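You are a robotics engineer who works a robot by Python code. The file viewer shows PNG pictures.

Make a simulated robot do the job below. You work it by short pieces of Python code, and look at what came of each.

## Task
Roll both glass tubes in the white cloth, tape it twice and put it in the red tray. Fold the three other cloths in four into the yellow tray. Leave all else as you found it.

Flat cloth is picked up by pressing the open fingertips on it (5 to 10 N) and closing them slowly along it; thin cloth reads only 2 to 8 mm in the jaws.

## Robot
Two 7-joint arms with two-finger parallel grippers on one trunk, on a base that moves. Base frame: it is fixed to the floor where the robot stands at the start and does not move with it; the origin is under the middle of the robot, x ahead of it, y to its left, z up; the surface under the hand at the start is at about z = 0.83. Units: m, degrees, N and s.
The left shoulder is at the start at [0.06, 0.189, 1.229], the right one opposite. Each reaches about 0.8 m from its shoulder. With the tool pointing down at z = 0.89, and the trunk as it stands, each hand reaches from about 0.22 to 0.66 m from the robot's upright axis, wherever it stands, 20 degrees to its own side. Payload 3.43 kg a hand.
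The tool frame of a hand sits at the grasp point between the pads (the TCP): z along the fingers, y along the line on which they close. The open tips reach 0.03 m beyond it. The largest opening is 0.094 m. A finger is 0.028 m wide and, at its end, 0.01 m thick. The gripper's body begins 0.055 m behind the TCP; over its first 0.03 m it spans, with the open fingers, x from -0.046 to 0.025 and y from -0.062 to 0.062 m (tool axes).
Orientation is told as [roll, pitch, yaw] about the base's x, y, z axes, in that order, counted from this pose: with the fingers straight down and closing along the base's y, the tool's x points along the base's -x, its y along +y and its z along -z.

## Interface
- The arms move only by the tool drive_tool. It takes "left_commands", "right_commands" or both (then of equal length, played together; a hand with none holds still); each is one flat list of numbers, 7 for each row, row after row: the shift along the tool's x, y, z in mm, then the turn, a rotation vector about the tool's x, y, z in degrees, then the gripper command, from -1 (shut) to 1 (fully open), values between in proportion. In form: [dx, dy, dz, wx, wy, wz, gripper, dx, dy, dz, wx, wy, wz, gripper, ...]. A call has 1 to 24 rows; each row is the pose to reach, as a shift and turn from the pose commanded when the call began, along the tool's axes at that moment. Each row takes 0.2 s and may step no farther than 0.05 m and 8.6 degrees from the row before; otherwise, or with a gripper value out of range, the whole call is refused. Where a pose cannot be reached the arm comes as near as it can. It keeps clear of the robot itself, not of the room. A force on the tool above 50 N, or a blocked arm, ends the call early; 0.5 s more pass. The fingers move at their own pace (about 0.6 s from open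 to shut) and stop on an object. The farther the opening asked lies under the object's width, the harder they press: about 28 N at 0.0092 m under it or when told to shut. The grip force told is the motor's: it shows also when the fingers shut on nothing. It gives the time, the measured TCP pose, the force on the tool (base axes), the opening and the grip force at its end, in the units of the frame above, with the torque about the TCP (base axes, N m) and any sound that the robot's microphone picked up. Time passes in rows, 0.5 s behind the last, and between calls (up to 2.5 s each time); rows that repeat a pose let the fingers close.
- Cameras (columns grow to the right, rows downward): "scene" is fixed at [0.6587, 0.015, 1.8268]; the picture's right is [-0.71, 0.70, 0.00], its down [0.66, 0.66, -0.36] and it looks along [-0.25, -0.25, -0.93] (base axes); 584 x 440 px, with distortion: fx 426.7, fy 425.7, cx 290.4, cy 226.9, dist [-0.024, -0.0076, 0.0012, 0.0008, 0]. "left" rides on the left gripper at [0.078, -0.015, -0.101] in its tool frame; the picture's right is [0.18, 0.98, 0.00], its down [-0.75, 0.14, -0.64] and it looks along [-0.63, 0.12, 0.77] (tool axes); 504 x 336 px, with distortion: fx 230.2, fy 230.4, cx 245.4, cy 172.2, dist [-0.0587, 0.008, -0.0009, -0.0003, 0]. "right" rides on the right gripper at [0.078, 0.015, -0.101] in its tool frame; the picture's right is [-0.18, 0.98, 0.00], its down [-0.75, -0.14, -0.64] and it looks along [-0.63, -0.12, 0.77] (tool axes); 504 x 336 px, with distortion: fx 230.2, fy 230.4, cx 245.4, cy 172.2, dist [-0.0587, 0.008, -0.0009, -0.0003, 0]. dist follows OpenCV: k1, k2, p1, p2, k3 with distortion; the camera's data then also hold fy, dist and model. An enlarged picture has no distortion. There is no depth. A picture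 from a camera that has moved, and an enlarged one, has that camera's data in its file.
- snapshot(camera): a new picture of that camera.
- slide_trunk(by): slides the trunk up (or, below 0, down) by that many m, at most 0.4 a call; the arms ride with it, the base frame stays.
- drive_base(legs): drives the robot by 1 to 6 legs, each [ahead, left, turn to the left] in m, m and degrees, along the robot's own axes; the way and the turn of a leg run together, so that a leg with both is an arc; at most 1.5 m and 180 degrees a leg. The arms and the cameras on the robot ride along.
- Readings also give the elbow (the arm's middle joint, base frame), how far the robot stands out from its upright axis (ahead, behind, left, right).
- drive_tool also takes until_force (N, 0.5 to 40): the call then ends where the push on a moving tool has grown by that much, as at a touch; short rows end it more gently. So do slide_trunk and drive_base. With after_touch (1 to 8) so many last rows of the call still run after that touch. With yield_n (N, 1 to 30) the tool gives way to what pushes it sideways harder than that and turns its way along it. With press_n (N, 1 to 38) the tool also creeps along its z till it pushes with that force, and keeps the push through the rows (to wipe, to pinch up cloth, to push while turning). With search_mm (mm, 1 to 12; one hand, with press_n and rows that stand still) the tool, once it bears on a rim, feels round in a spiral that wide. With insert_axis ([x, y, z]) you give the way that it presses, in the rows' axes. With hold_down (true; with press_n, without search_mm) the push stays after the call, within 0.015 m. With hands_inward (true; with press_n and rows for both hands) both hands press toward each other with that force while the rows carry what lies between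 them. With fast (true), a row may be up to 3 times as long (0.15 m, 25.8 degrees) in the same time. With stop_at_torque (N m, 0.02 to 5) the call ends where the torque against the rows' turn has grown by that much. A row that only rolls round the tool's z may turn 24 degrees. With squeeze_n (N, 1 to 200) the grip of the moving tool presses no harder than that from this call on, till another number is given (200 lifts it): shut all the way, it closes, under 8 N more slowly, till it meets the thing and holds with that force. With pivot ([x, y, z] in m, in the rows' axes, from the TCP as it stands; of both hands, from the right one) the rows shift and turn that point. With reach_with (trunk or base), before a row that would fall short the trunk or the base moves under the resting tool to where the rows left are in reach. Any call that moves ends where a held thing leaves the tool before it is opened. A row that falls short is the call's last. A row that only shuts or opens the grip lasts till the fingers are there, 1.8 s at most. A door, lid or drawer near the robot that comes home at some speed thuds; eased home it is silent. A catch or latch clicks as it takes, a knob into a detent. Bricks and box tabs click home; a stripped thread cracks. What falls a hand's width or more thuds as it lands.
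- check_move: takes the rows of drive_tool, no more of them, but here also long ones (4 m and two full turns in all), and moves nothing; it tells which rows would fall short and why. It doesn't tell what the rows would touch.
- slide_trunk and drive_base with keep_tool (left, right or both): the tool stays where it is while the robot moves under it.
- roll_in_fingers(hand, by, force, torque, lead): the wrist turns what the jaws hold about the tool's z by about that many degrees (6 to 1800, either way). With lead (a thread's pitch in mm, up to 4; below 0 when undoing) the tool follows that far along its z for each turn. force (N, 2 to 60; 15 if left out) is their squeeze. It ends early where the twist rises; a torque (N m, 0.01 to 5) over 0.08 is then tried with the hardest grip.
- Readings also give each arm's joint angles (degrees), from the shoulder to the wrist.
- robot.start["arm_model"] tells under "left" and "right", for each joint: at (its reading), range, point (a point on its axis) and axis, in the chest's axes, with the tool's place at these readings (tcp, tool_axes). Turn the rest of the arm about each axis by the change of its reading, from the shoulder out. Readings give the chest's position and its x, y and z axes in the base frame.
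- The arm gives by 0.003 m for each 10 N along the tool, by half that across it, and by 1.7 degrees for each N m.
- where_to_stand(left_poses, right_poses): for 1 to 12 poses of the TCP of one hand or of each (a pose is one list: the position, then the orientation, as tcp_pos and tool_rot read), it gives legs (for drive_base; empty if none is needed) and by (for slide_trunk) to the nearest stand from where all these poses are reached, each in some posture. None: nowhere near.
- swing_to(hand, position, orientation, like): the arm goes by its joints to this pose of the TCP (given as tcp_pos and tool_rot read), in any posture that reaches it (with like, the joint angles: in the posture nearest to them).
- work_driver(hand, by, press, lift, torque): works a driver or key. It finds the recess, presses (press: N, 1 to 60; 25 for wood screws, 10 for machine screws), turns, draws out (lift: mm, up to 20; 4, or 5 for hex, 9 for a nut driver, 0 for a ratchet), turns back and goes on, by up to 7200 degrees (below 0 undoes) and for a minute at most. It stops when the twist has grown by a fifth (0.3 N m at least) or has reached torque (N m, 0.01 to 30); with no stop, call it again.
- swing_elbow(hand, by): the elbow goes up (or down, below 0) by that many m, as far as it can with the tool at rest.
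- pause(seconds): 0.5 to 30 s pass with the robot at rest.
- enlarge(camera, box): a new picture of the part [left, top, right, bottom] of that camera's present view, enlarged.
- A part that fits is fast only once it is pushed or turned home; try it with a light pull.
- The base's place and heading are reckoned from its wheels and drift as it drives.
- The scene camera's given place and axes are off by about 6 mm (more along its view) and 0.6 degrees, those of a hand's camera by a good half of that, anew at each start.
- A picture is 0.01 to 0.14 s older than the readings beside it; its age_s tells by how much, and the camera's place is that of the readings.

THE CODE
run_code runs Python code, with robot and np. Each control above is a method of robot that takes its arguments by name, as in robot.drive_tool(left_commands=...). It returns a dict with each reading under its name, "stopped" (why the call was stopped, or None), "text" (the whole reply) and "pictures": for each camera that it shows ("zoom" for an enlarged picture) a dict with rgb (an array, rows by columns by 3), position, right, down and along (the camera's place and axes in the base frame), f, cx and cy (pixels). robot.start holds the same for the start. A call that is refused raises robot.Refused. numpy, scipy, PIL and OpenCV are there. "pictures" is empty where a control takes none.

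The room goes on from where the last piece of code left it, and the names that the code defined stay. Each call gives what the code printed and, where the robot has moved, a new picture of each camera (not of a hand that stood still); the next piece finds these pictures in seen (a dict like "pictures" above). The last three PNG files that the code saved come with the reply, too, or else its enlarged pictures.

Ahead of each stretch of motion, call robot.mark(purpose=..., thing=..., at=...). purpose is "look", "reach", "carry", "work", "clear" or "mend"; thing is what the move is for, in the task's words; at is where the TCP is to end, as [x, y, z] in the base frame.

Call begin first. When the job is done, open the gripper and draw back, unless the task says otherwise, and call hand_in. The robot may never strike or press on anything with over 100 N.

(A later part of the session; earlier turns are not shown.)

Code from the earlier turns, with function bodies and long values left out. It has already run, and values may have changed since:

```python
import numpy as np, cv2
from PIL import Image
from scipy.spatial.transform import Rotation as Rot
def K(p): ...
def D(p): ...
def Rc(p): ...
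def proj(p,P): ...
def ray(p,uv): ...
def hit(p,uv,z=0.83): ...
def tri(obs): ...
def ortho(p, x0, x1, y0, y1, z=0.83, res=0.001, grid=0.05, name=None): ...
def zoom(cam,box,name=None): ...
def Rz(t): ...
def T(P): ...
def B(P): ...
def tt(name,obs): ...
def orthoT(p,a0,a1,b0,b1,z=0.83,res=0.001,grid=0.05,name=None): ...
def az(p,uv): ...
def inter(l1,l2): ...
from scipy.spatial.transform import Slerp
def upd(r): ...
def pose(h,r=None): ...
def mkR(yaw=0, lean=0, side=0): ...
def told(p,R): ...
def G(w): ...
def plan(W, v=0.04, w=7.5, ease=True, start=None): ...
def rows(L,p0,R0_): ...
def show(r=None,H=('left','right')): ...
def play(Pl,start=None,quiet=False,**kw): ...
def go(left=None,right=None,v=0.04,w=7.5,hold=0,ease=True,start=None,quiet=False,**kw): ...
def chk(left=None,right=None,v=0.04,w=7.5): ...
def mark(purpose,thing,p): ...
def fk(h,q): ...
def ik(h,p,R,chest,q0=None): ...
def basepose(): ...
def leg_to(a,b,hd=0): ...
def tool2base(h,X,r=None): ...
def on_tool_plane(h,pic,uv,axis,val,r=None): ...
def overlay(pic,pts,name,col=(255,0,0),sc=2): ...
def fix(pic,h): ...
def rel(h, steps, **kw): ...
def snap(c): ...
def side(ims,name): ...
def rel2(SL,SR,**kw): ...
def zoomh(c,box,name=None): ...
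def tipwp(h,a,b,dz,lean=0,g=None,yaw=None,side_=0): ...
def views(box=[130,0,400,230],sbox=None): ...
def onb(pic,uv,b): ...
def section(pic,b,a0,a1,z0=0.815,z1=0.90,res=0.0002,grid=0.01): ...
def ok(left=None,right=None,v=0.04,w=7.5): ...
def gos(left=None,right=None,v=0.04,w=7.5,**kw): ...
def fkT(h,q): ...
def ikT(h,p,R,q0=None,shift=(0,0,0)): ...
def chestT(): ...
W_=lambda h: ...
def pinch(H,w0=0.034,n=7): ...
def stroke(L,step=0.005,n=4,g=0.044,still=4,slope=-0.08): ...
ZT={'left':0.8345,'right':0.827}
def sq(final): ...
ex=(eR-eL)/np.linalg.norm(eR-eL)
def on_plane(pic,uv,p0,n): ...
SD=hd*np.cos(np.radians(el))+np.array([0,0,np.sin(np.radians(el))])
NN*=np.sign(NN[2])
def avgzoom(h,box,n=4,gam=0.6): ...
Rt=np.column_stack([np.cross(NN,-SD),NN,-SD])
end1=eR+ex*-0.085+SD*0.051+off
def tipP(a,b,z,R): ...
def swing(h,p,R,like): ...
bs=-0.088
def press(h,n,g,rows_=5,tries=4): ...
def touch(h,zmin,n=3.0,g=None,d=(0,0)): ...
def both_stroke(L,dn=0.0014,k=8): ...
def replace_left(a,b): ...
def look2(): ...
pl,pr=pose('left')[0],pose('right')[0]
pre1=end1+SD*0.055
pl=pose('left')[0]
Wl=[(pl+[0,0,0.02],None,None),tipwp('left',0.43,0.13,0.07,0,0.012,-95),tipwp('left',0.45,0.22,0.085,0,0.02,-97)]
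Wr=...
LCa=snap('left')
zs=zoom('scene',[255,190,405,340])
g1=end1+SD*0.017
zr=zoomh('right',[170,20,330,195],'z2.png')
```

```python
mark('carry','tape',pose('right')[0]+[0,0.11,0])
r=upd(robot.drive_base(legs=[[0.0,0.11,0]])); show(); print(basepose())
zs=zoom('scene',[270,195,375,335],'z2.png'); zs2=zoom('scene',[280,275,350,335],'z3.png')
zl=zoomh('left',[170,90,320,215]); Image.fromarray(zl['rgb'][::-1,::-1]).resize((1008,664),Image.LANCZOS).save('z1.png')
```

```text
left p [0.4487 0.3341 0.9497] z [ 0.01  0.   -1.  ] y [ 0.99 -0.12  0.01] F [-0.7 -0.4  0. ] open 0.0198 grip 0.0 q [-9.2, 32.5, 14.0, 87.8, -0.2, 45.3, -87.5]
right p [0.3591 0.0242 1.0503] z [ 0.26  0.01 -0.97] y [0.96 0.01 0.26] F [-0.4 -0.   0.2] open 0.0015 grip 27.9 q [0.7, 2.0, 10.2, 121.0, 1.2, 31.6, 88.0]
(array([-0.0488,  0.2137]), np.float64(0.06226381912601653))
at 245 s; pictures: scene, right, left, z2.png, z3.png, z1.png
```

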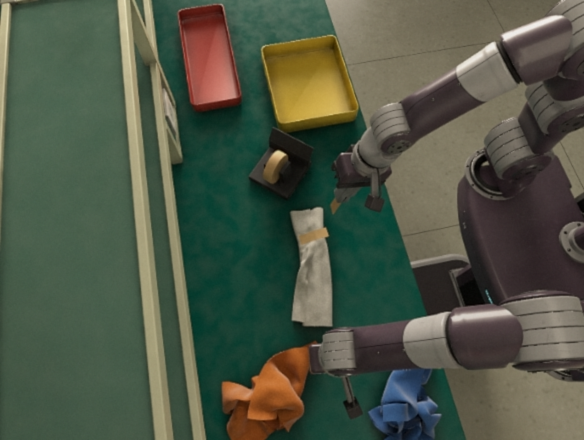

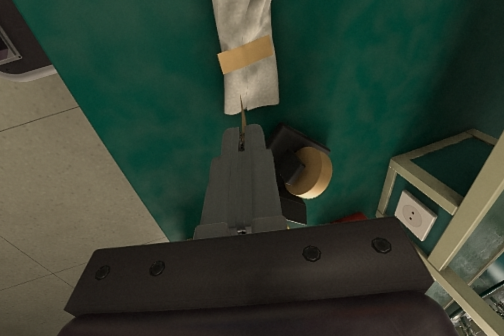

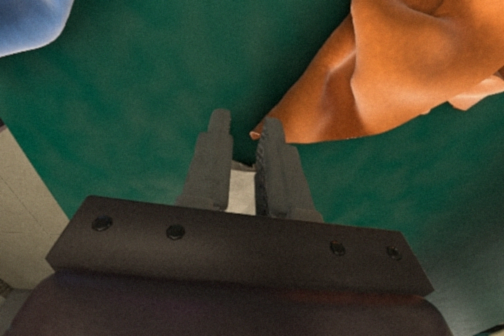

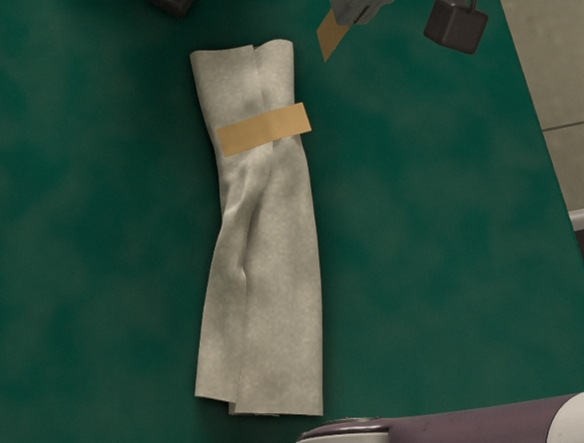

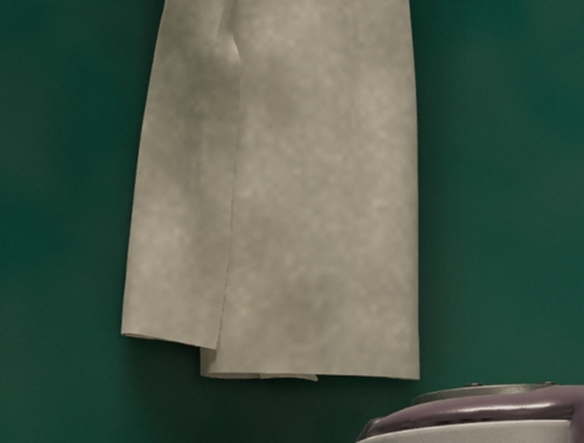

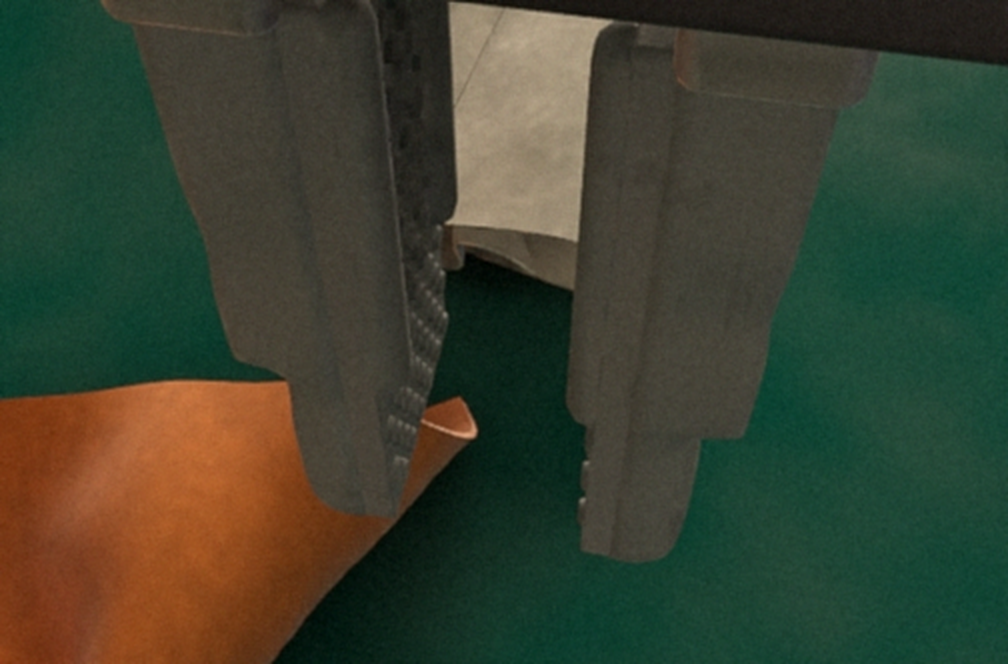

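```python
orthoT(zs,0.36,0.54,-0.07,0.28,z=0.845,res=0.0004,grid=0.02,name='o2.png')
Y=-99
mark('work','white cloth',tipwp('left',0.43,0.205,0.034)[0])
Wl=[tipwp('left',0.50,0.235,0.075,0,0.004,Y),tipwp('left',0.524,0.190,0.04,0,0.004,Y),tipwp('left',0.522,0.188,0.007,0,0.004,Y),tipwp('left',0.503,0.191,0.008,0,0.004,Y),tipwp('left',0.485,0.194,0.014,0,0.004,Y),tipwp('left',0.474,0.196,0.027,0,0.004,Y),tipwp('left',0.452,0.200,0.031,0,0.004,Y),tipwp('left',0.428,0.205,0.034,0,0.004,Y)]
r=gos(Wl,v=[0.035,0.025,0.015,0.008,0.008,0.008,0.008,0.008])
LCa=snap('left'); zs=zoom('scene',[255,190,405,340]); zr=zoomh('right',[150,0,350,130],'z1.png')
side([orthoT(LCa,0.36,0.54,0.04,0.30,z=0.852,res=0.0004,grid=0.02),orthoT(zs,0.36,0.54,-0.07,0.28,z=0.845,res=0.0004,grid=0.02)],'o1.png')
```

```text
22 rows: left hand would fall short: row 4, 5, 6, 7, 8, 9 (row 4: joint 6 at its end (1 is at the shoulder); short by 0.011 m and 0.0 degrees; another posture of the arm reaches the last pose; with reach_with the robot looks for a place from which the rows are in reach)
Traceback (most recent call last):
  File "code105", line 6, in <module>
    r=gos(Wl,v=[0.035,0.025,0.015,0.008,0.008,0.008,0.008,0.008])
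  File "code30", line 5, in gos
    if not ok(left,right,v,w): raise RuntimeError('not in reach, nothing moved')
                               ^^^^^^^^^^^^^^^^^^^^^^^^^^^^^^^^^^^^^^^^^^^^^^^^^
RuntimeError: not in reach, nothing moved
at 245 s; pictures: scene, o2.png
```

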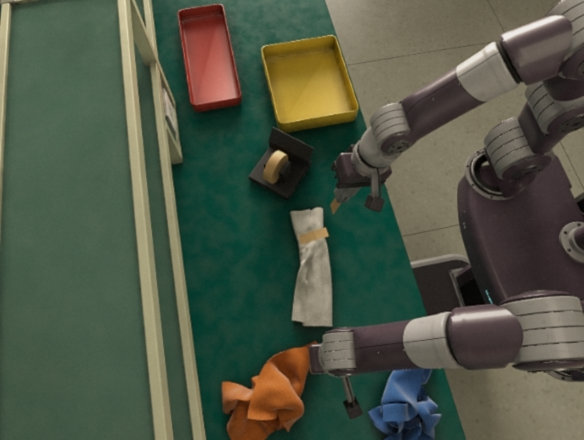

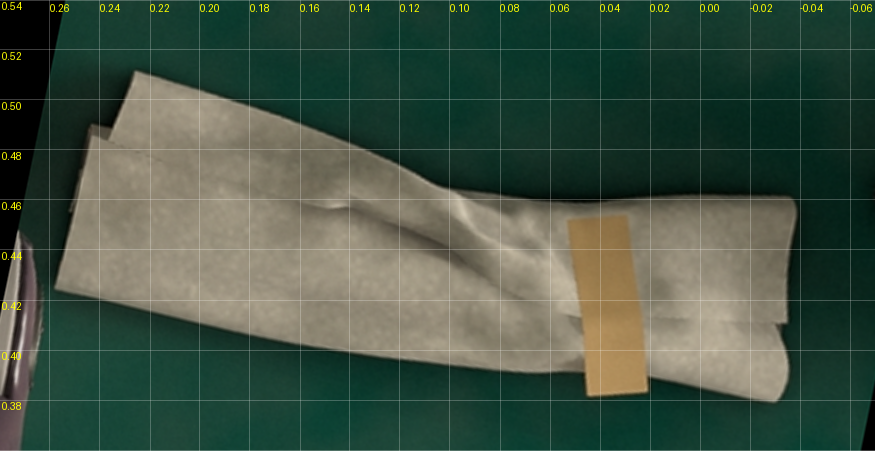

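```python
pts=[(0.50,0.235,0.075,8),(0.526,0.190,0.04,10),(0.524,0.188,0.008,10),(0.505,0.191,0.009,8),(0.487,0.194,0.015,5),(0.475,0.196,0.027,3),(0.452,0.200,0.031,0),(0.428,0.205,0.034,0)]
Wl=[tipwp('left',a,b,dz,ln,0.004,Y) for a,b,dz,ln in pts]
r=gos(Wl,v=[0.035,0.025,0.015,0.008,0.008,0.008,0.008,0.008])
LCa=snap('left'); zs=zoom('scene',[255,190,405,340]); zr=zoomh('right',[150,0,350,130],'z1.png')
side([orthoT(LCa,0.36,0.54,0.04,0.30,z=0.852,res=0.0004,grid=0.02),orthoT(zs,0.36,0.54,-0.07,0.28,z=0.845,res=0.0004,grid=0.02)],'o1.png')
```

```text
22 rows: every row is in reach
left p [0.4278 0.2045 0.8986] z [ 0.  0. -1.] y [ 0.99 -0.16  0.  ] F [-0.4 -0.   0.2] open 0.004 grip 0.0 q [-25.5, 40.3, 16.1, 81.6, -0.3, 41.9, -73.4]
at 251 s; pictures: scene, left, z1.png, o1.png
```

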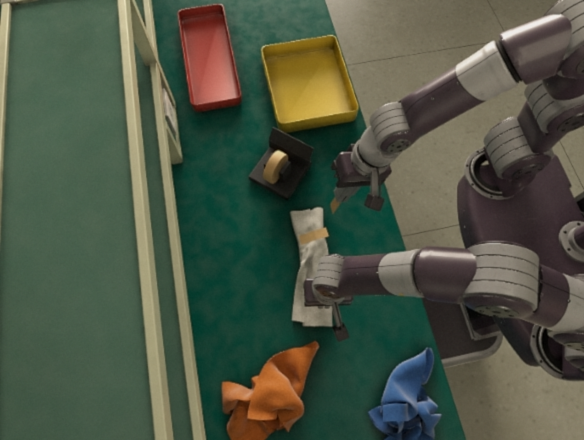

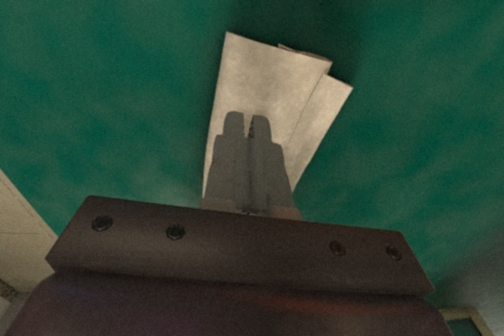

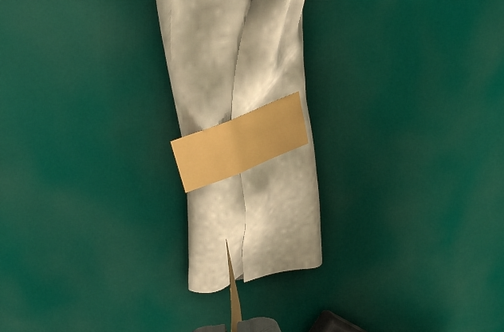

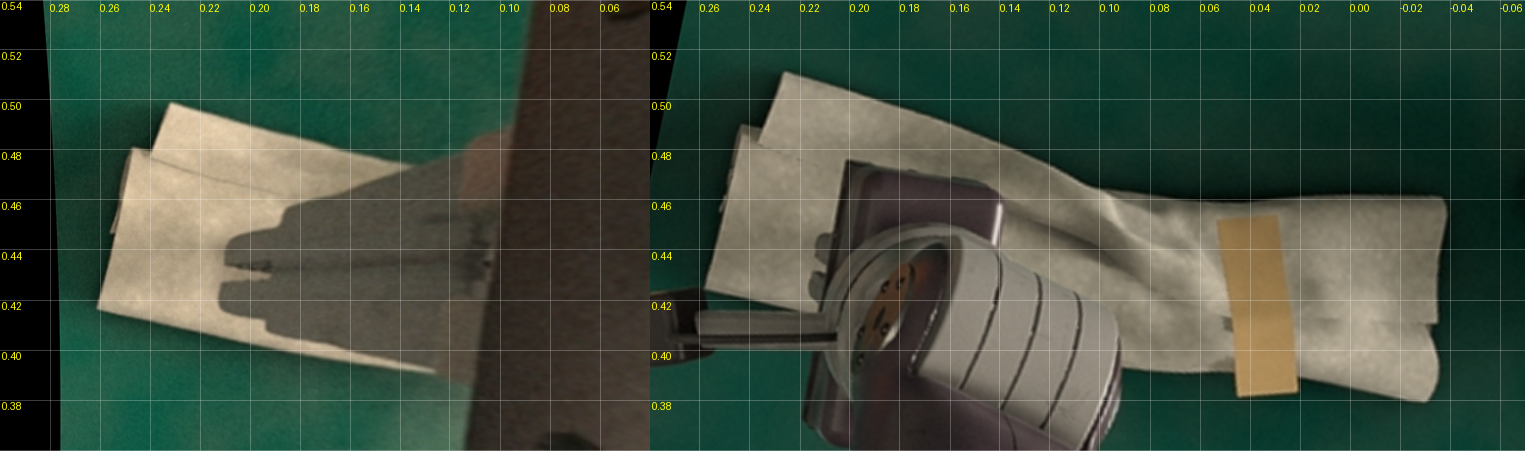

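```python
bs=0.026
Rp2=Rz(-9)@mkR(-90,55); d2=Rz(-9)@np.array([1.,0,0])
far=np.array([0.480,0.152,0])
def ft(back,z): q=far-d2*back; return tipP(q[0],q[1],z,Rp2)
Wr=[([0.375,bs,1.025],mkR(-90,35),None),([0.385,bs,1.0],mkR(-90,55),None),([0.40,0.12,0.96],Rz(-6)@mkR(-90,55),None),(ft(0.043,0.905),Rp2,None)]
Wl=[tipwp('left',0.43,0.225,0.055,0,0.008,Y,-6),tipwp('left',0.435,0.255,0.07,0,0.008,Y,-14),tipwp('left',0.435,0.265,0.07,0,0.008,Y,-18),tipwp('left',0.435,0.265,0.065,0,0.008,Y,-18)]
mark('carry','tape',Wr[-1][0])
r=gos(Wl,Wr,v=[0.035,0.035,0.035,0.025])
RCa=snap('right'); zr=zoomh('right',[130,0,340,220],'z1.png'); zl=zoomh('left',[120,40,400,220],'z2.png')
zs=zoom('scene',[255,190,405,340])
side([orthoT(RCa,0.36,0.54,0.04,0.26,z=0.846,res=0.0004,grid=0.02),orthoT(zs,0.36,0.54,-0.07,0.28,z=0.845,res=0.0004,grid=0.02)],'o1.png')
```

```text
12 rows: every row is in reach
left p [0.4354 0.2747 0.9283] z [ 0.   -0.31 -0.95] y [ 0.99 -0.15  0.05] F [-0.6 -0.2  0. ] open 0.0075 grip 0.1 q [-8.8, 32.6, 17.1, 90.5, 28.1, 40.4, -112.0]
right p [0.4135 0.1626 0.9232] z [ 0.81 -0.13 -0.57] y [ 0.57 -0.09  0.82] F [-0.5  0.   0.3] open 0.0015 grip 28.4 q [-34.5, 22.0, 35.2, 114.1, 48.4, -49.0, 81.9]
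at 254 s; pictures: scene, right, left, z1.png, z2.png, o1.png
```

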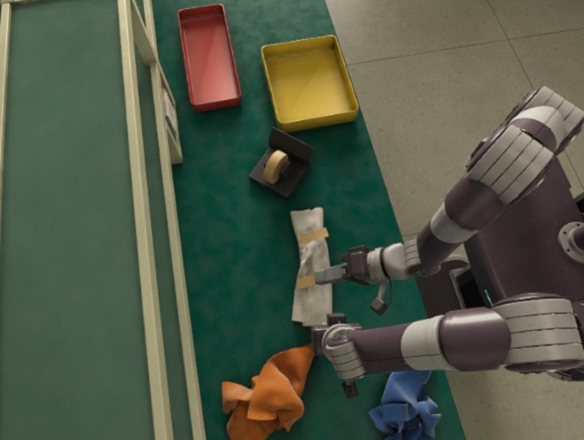

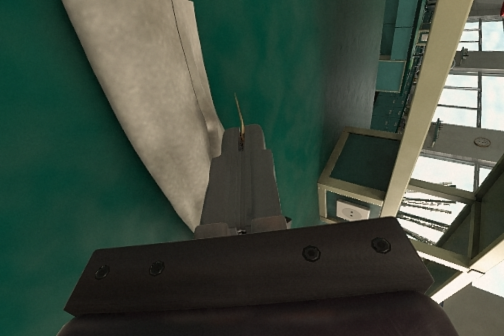

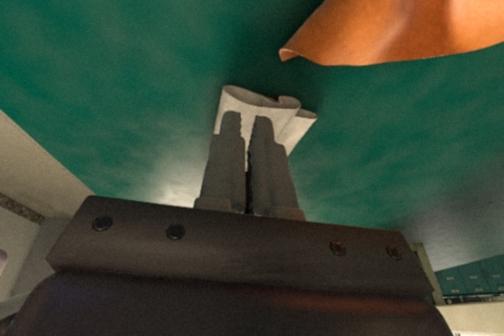

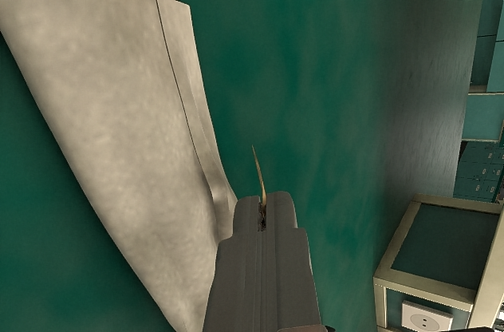

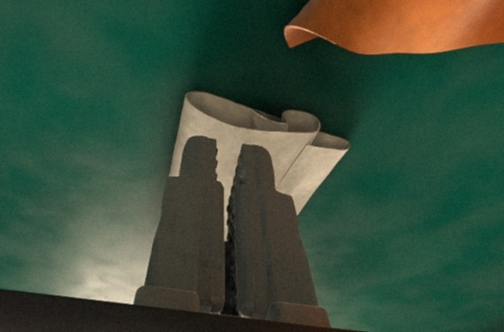

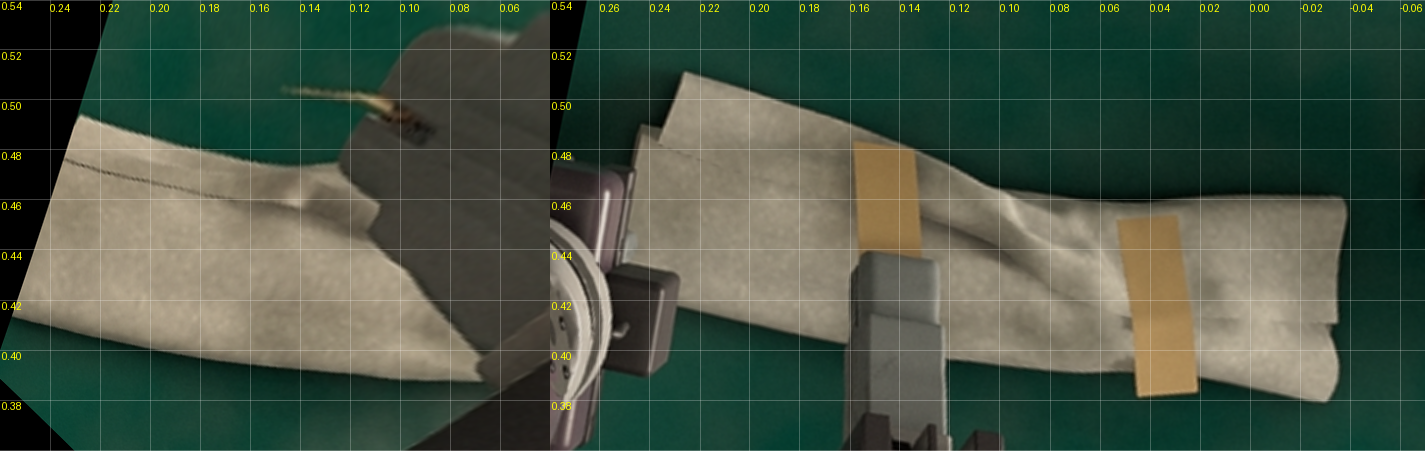

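```python
show()
import inspect
look2()
```

```text
left p [0.4354 0.2747 0.9283] z [ 0.   -0.31 -0.95] y [ 0.99 -0.15  0.05] F [-0.6 -0.2  0. ] open 0.0075 grip 0.1 q [-8.8, 32.6, 17.1, 90.5, 28.1, 40.4, -112.0]
right p [0.4135 0.1626 0.9232] z [ 0.81 -0.13 -0.57] y [ 0.57 -0.09  0.82] F [-0.5  0.   0.3] open 0.0015 grip 28.4 q [-34.5, 22.0, 35.2, 114.1, 48.4, -49.0, 81.9]
at 254 s; pictures: o1.png
```

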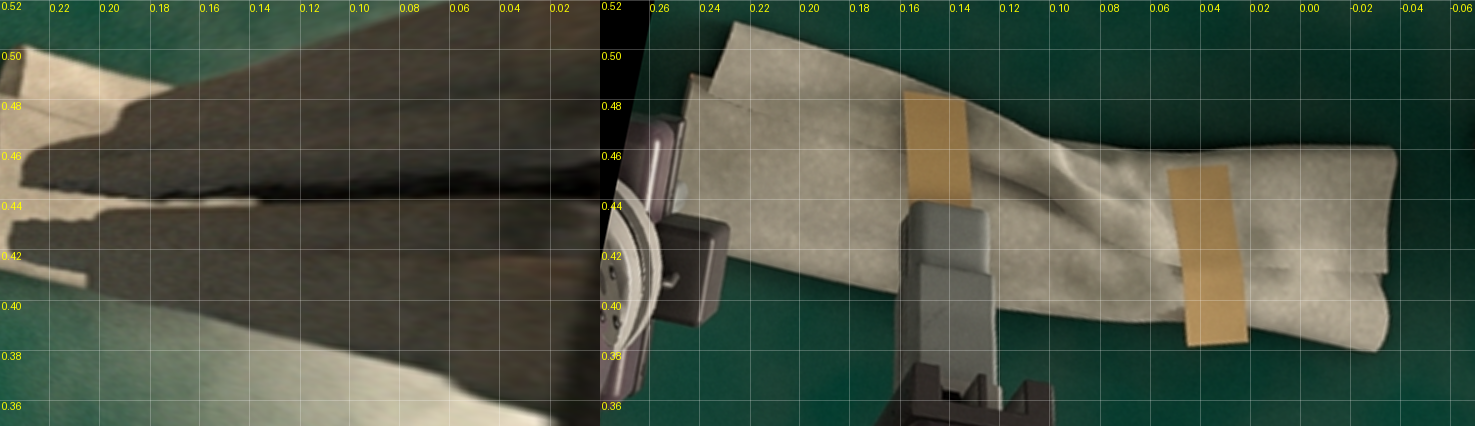

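```python
L=snap('left');Rr=snap('right');S=snap('scene')
side([Image.fromarray(L['rgb']).resize((1008,672)),Image.fromarray(Rr['rgb']).resize((1008,672))],'a1.png')
Image.fromarray(S['rgb']).resize((1168,880)).save('a2.png')
zz=zoom('scene',[260,190,410,335],'a3.png')
```

```text
at 254 s; pictures: a2.png, a3.png
```

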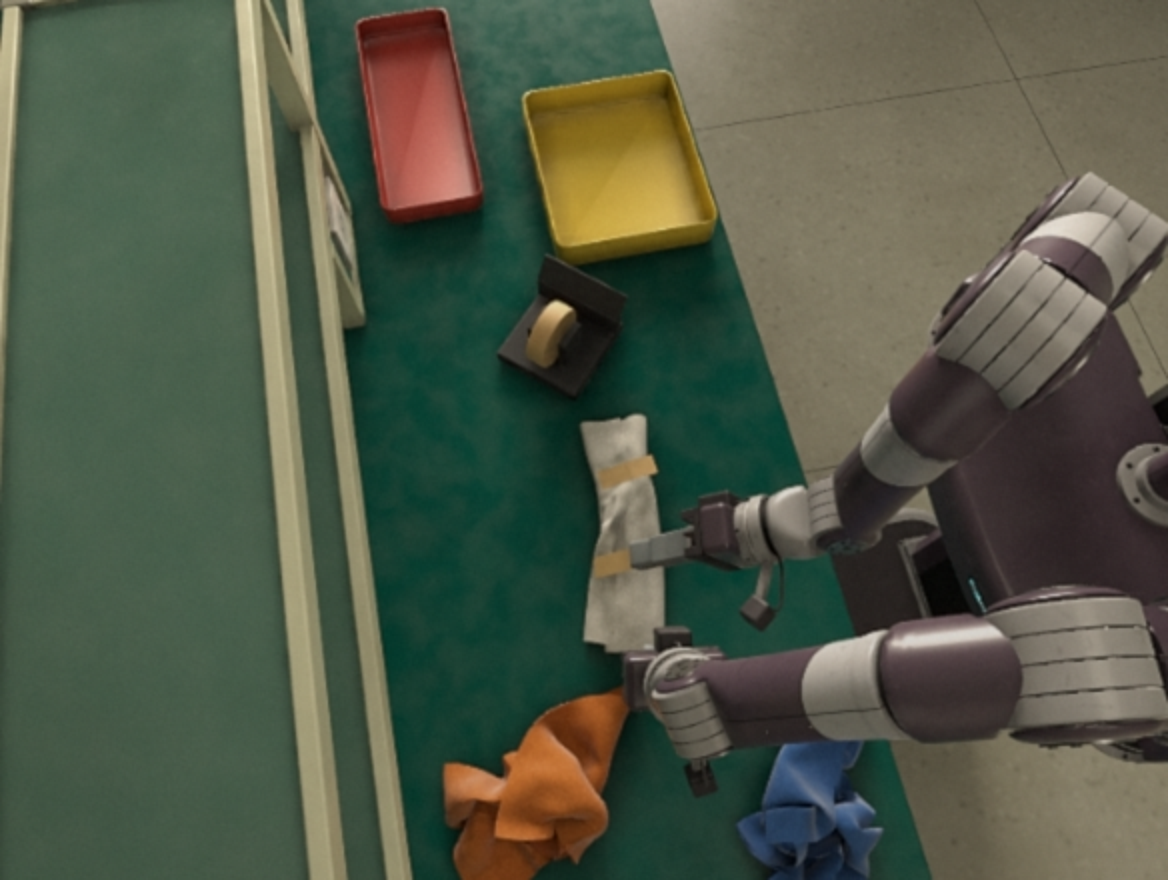

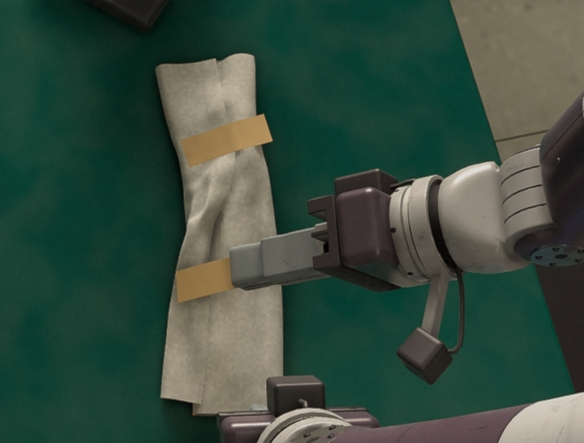

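View a1.png

```text
The path a1.png is not an absolute path, it should start with `/`. Maybe you meant /a1.png?
```

```python
side([Image.fromarray(L['rgb']).resize((756,504)),Image.fromarray(Rr['rgb']).resize((756,504))],'a1.png')
zr=zoomh('right',[150,0,420,200]); 
side([section(zr,0.152,0.39,0.51,0.83,0.93,res=0.0002),Image.fromarray(zr['rgb'])],'a2.png')
print(T(zr['position']))
```

```text
[0.3547 0.2518 0.9923]
at 254 s; pictures: a1.png, a2.png
```

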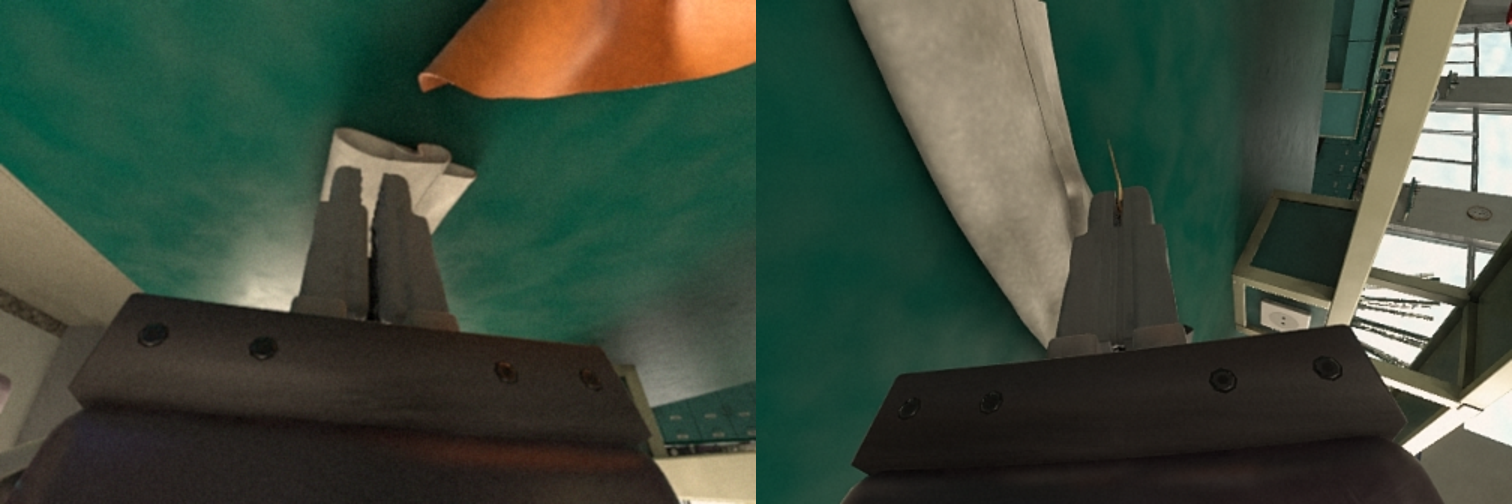

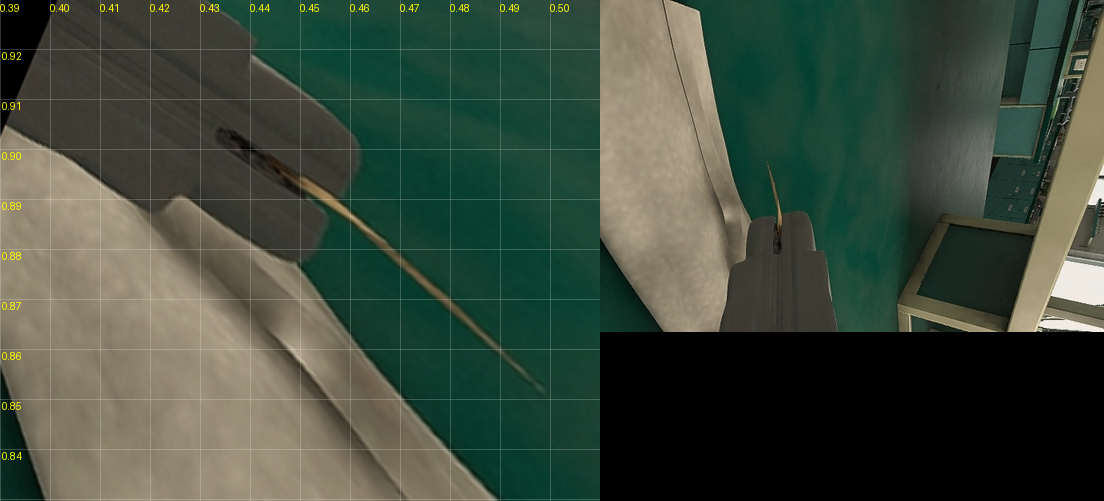

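```python
p=ft(0.042,0.8735); mark('work','second tape onto the roll',p)
gos(right=[(p,Rp2,0.0)],v=0.015)
zr=zoomh('right',[150,0,420,200]); zs=zoom('scene',[260,190,410,335])
side([section(zr,0.165,0.39,0.51,0.83,0.93,res=0.0002),Image.fromarray(zr['rgb'])],'a1.png')
orthoT(zs,0.35,0.52,-0.07,0.28,z=0.845,res=0.0004,grid=0.02,name='a2.png')
```

```text
4 rows: every row is in reach
right p [0.4147 0.1625 0.8905] z [ 0.81 -0.13 -0.57] y [ 0.57 -0.1   0.82] F [-0.4 -0.   0.5] open 0.0015 grip 28.2 q [-34.5, 27.2, 38.0, 110.0, 46.2, -51.7, 86.2]
at 255 s; pictures: scene, right, a1.png, a2.png
```

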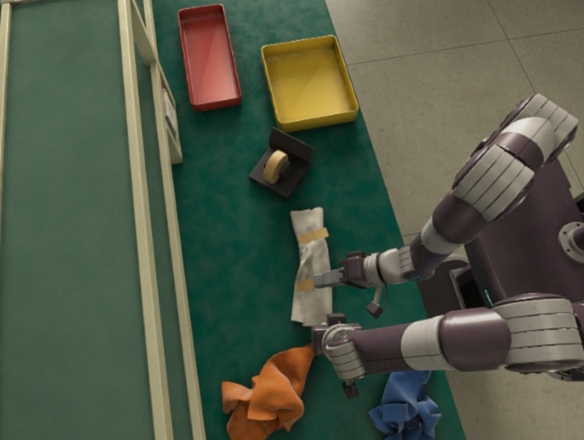

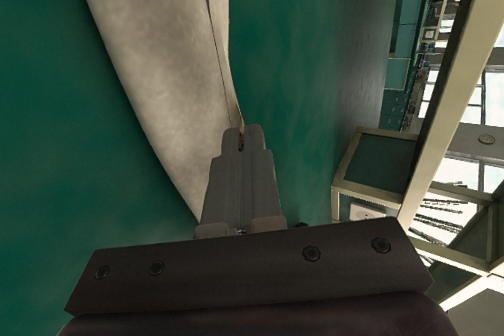

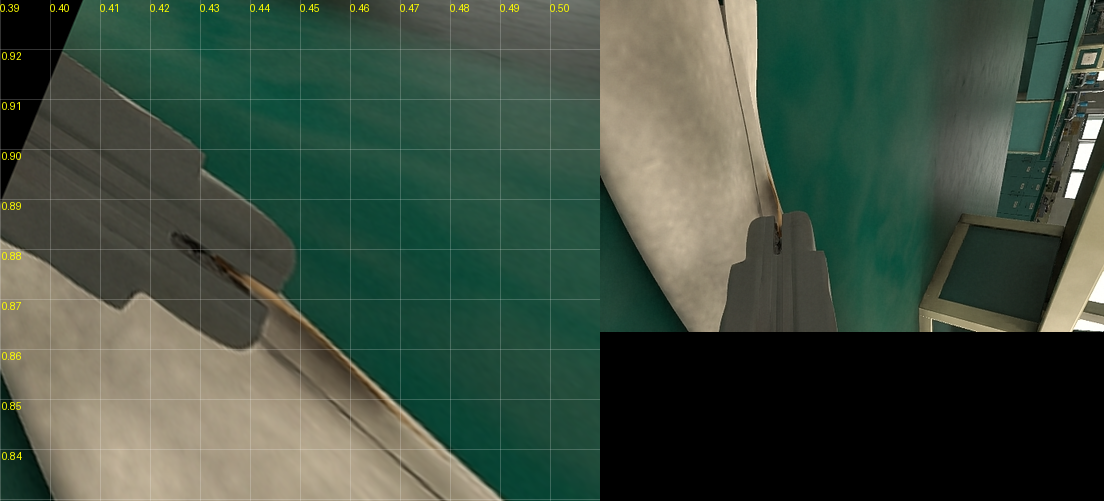

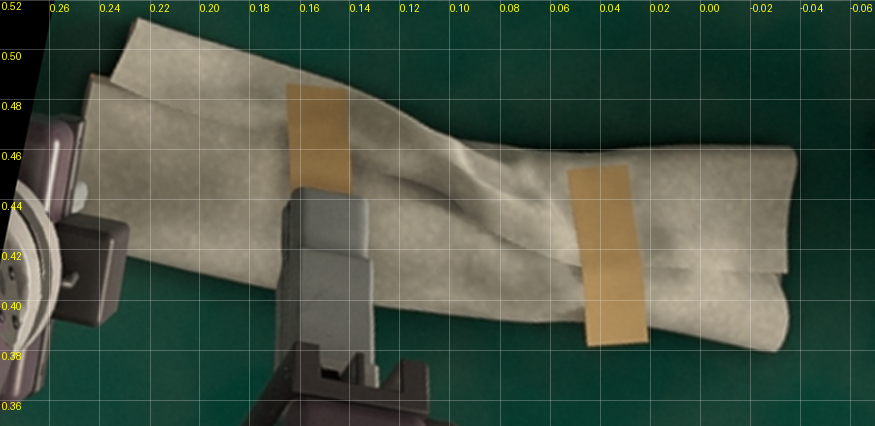

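```python
p=ft(0.045,0.863); mark('work','second tape onto the roll',p)
gos(right=[(p,Rp2,0.0)],v=0.008)
zr=zoomh('right',[150,0,420,200]); zs=zoom('scene',[260,190,410,335])
side([section(zr,0.165,0.39,0.51,0.83,0.93,res=0.0002),Image.fromarray(zr['rgb'])],'a1.png')
orthoT(zs,0.35,0.52,-0.07,0.28,z=0.845,res=0.0004,grid=0.02,name='a2.png')
```

```text
2 rows: every row is in reach
right p [0.411  0.1627 0.8805] z [ 0.81 -0.13 -0.58] y [ 0.57 -0.08  0.82] F [-0.4 -0.   0.6] open 0.0015 grip 27.8 q [-34.9, 28.6, 39.0, 109.2, 45.6, -52.7, 86.9]
at 256 s; pictures: scene, right, a1.png, a2.png
```

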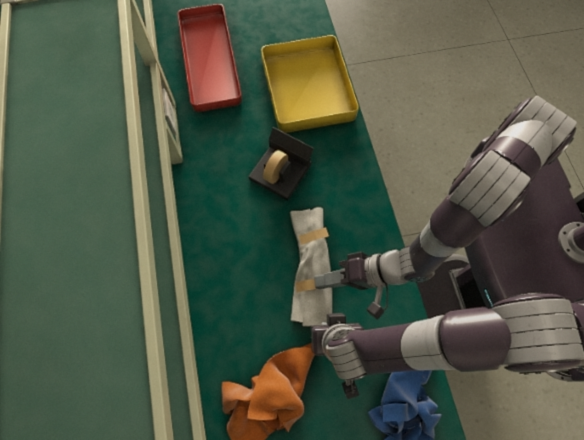

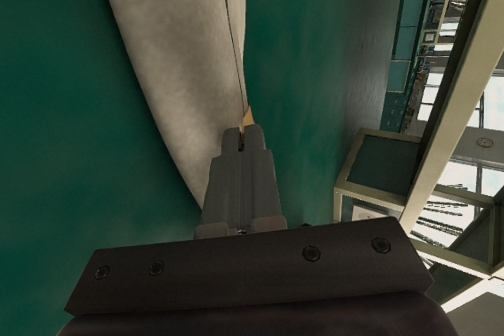

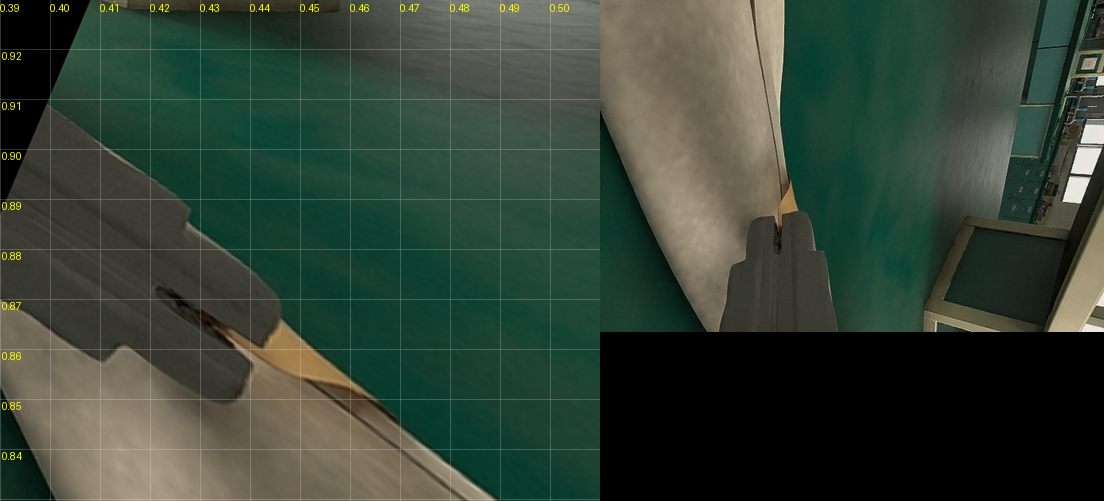

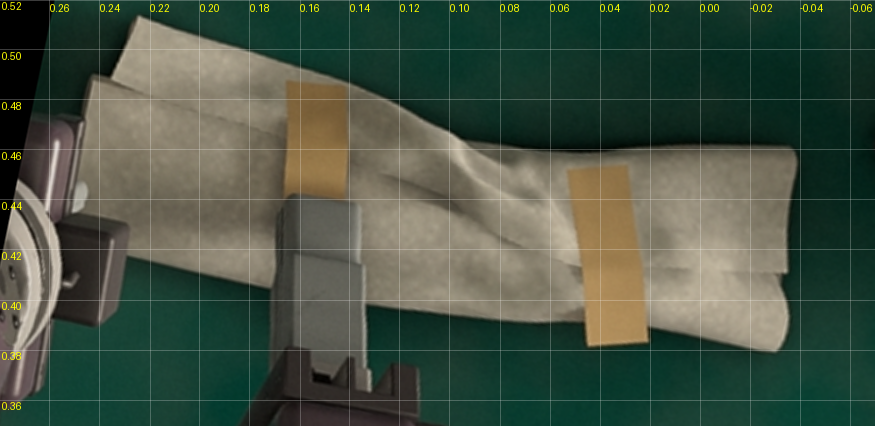

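```python
p1=ft(0.056,0.869); p=ft(0.072,0.870); mark('work','draw the flap over with the second tape',p)
gos(right=[(p1,Rp2,0.0),(p,Rp2,0.0)],v=0.008)
zr=zoomh('right',[150,0,420,200]); zs=zoom('scene',[260,190,410,335])
side([section(zr,0.168,0.37,0.49,0.83,0.93,res=0.0002),Image.fromarray(zr['rgb'])],'a1.png')
orthoT(zs,0.35,0.52,-0.07,0.28,z=0.845,res=0.0004,grid=0.02,name='a2.png')
```

```text
5 rows: every row is in reach
right p [0.3853 0.167  0.8865] z [ 0.81 -0.12 -0.57] y [ 0.56 -0.09  0.82] F [ 0.  -0.2  0.1] open 0.0015 grip 27.9 q [-38.8, 25.8, 40.7, 112.9, 47.9, -54.9, 89.6]
at 258 s; pictures: scene, right, a1.png, a2.png
```

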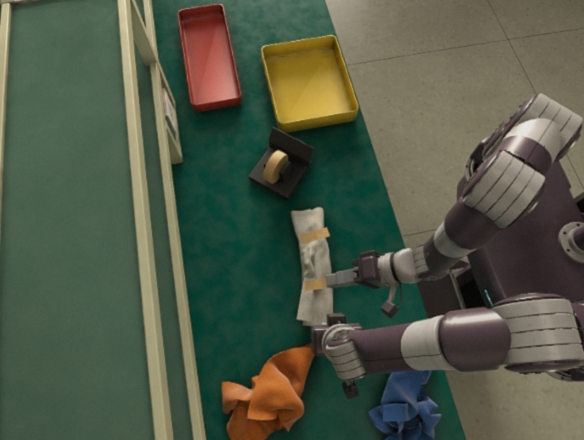

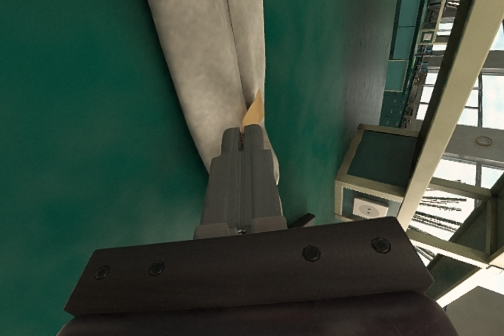

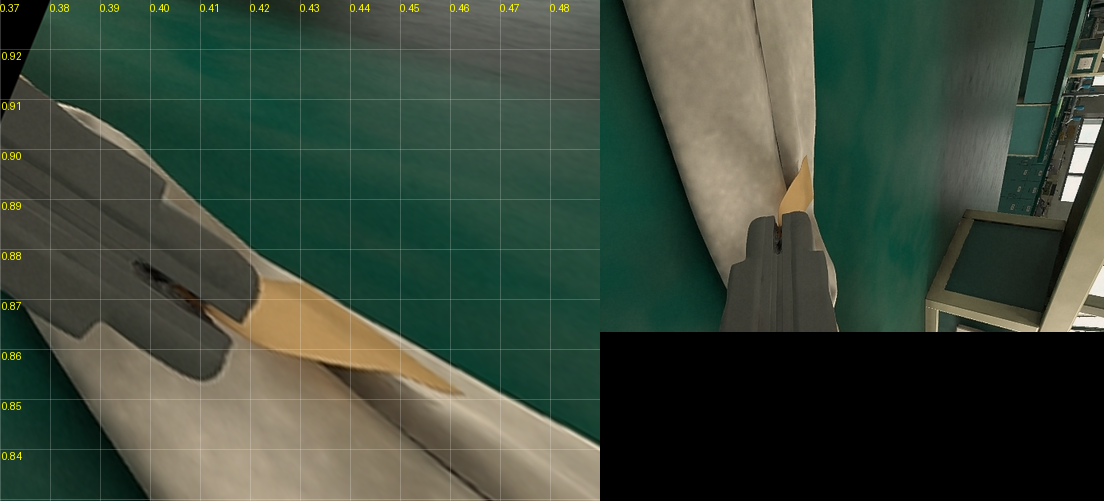

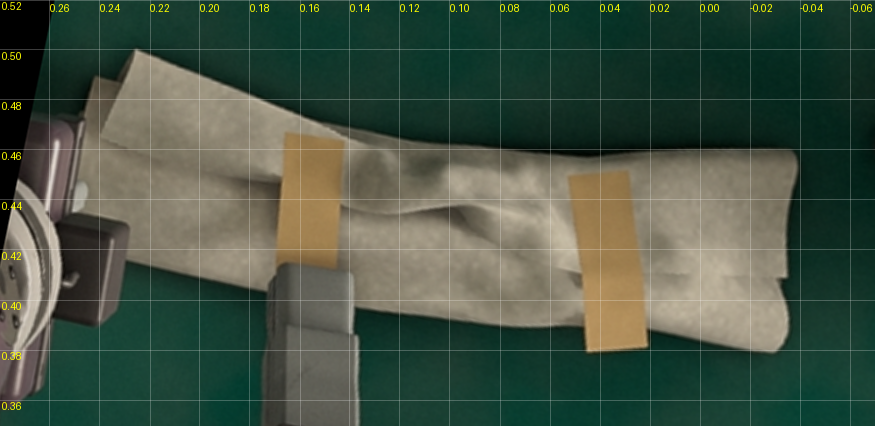

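```python
p=ft(0.078,0.858); mark('work','second tape onto the roll',p)
gos(right=[(p,Rp2,0.0)],v=0.005,until_force=2.0)
zr=zoomh('right',[150,0,420,200]); zs=zoom('scene',[260,190,410,335])
side([section(zr,0.170,0.37,0.49,0.83,0.93,res=0.0002),Image.fromarray(zr['rgb'])],'a1.png')
orthoT(zs,0.35,0.52,-0.07,0.28,z=0.845,res=0.0004,grid=0.02,name='a2.png')
```

```text
4 rows: every row is in reach
right p [0.384  0.1674 0.8858] z [ 0.81 -0.12 -0.57] y [ 0.56 -0.09  0.82] F [ 0.1 -0.1  0.1] open 0.0015 grip 28.0 q [-39.0, 25.9, 40.9, 112.9, 47.9, -55.0, 89.9]
STOPPED stopped in row 2 (right hand): the force on the tool changed by as much as was asked; the commanded pose now lies on the row's line, as far along as the tool got
at 259 s; pictures: scene, a1.png, a2.png
```

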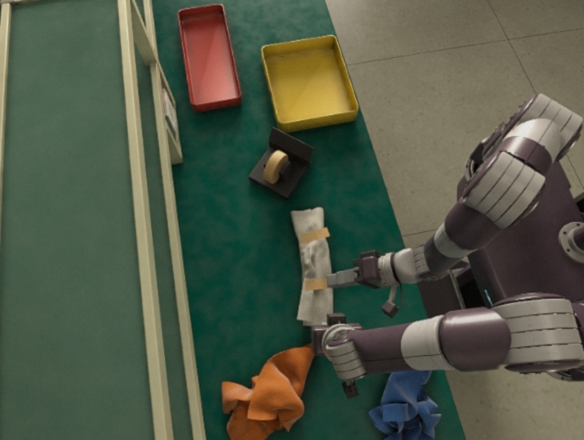

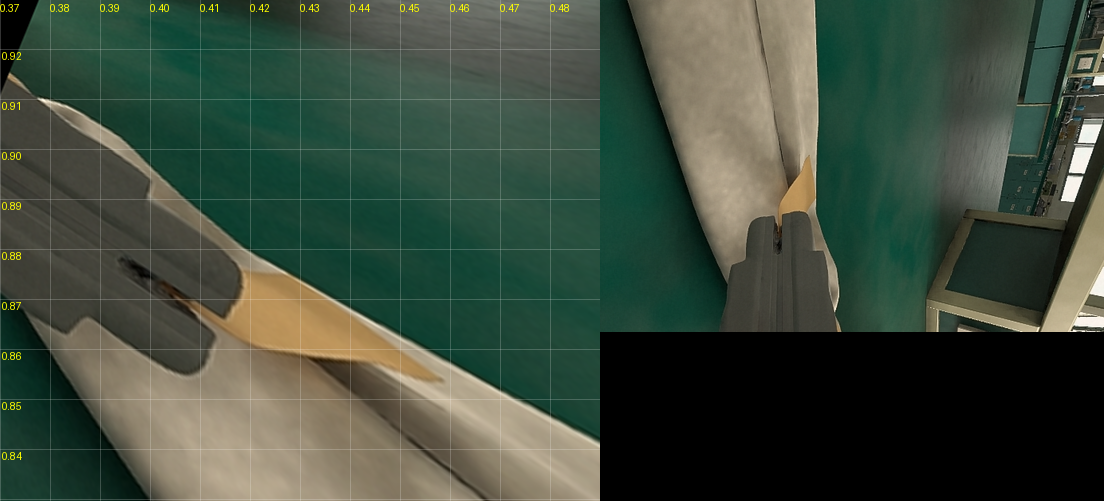

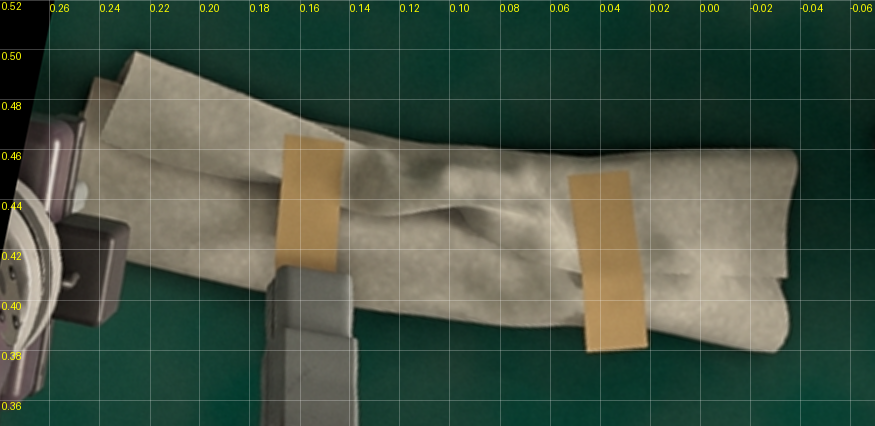

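```python
pR=ft(0.078,0.858)
for sd,ln in ((-18,0),(-25,0),(-25,-5),(-30,0)):
    w=tipwp('left',0.423,0.212,0.040,ln,0.008,-99,sd); w2=tipwp('left',0.423,0.212,0.022,ln,0.008,-99,sd)
    print(sd,ln); chk(left=[w,w2],right=[(pR,Rp2,0.0),(pR+[-0.03,0.004,0],Rp2,0.018)])
```

```text
-18 0
4 rows: every row is in reach
-25 0
4 rows: every row is in reach
-25 -5
4 rows: every row is in reach
-30 0
4 rows: every row is in reach
at 259 s; pictures: scene
```

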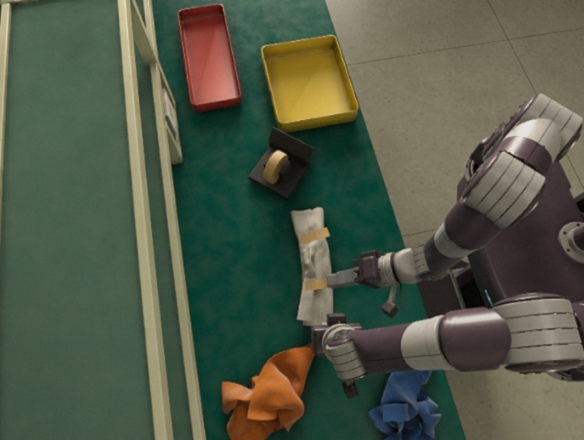

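```python
w=tipwp('left',0.423,0.212,0.044,0,0.008,-99,-18)
mark('work','second tape onto the roll, left hand steadies it',pR)
gos(left=[w],right=[(pR,Rp2,0.0)],v=0.02)
zr=zoomh('right',[150,0,420,200]); zl=zoomh('left',[130,0,400,200]); zs=zoom('scene',[260,190,410,335])
side([section(zr,0.170,0.37,0.49,0.83,0.93,res=0.0002),Image.fromarray(zr['rgb'])],'a1.png')
side([orthoT(zs,0.35,0.52,-0.07,0.28,z=0.845,res=0.0004,grid=0.02),Image.fromarray(zl['rgb'])],'a2.png')
```

```text
4 rows: every row is in reach
left p [0.4227 0.2208 0.9069] z [ 0.   -0.31 -0.95] y [ 0.99 -0.15  0.05] F [-0.3 -0.2  0. ] open 0.0075 grip 0.1 q [-16.2, 34.6, 18.5, 89.8, 30.4, 35.8, -107.5]
right p [0.3789 0.1679 0.8757] z [ 0.81 -0.13 -0.57] y [ 0.56 -0.09  0.82] F [0.  0.  0.1] open 0.0015 grip 27.8 q [-40.0, 27.4, 41.8, 111.9, 48.7, -56.0, 91.2]
at 260 s; pictures: scene, right, left, a1.png, a2.png
```

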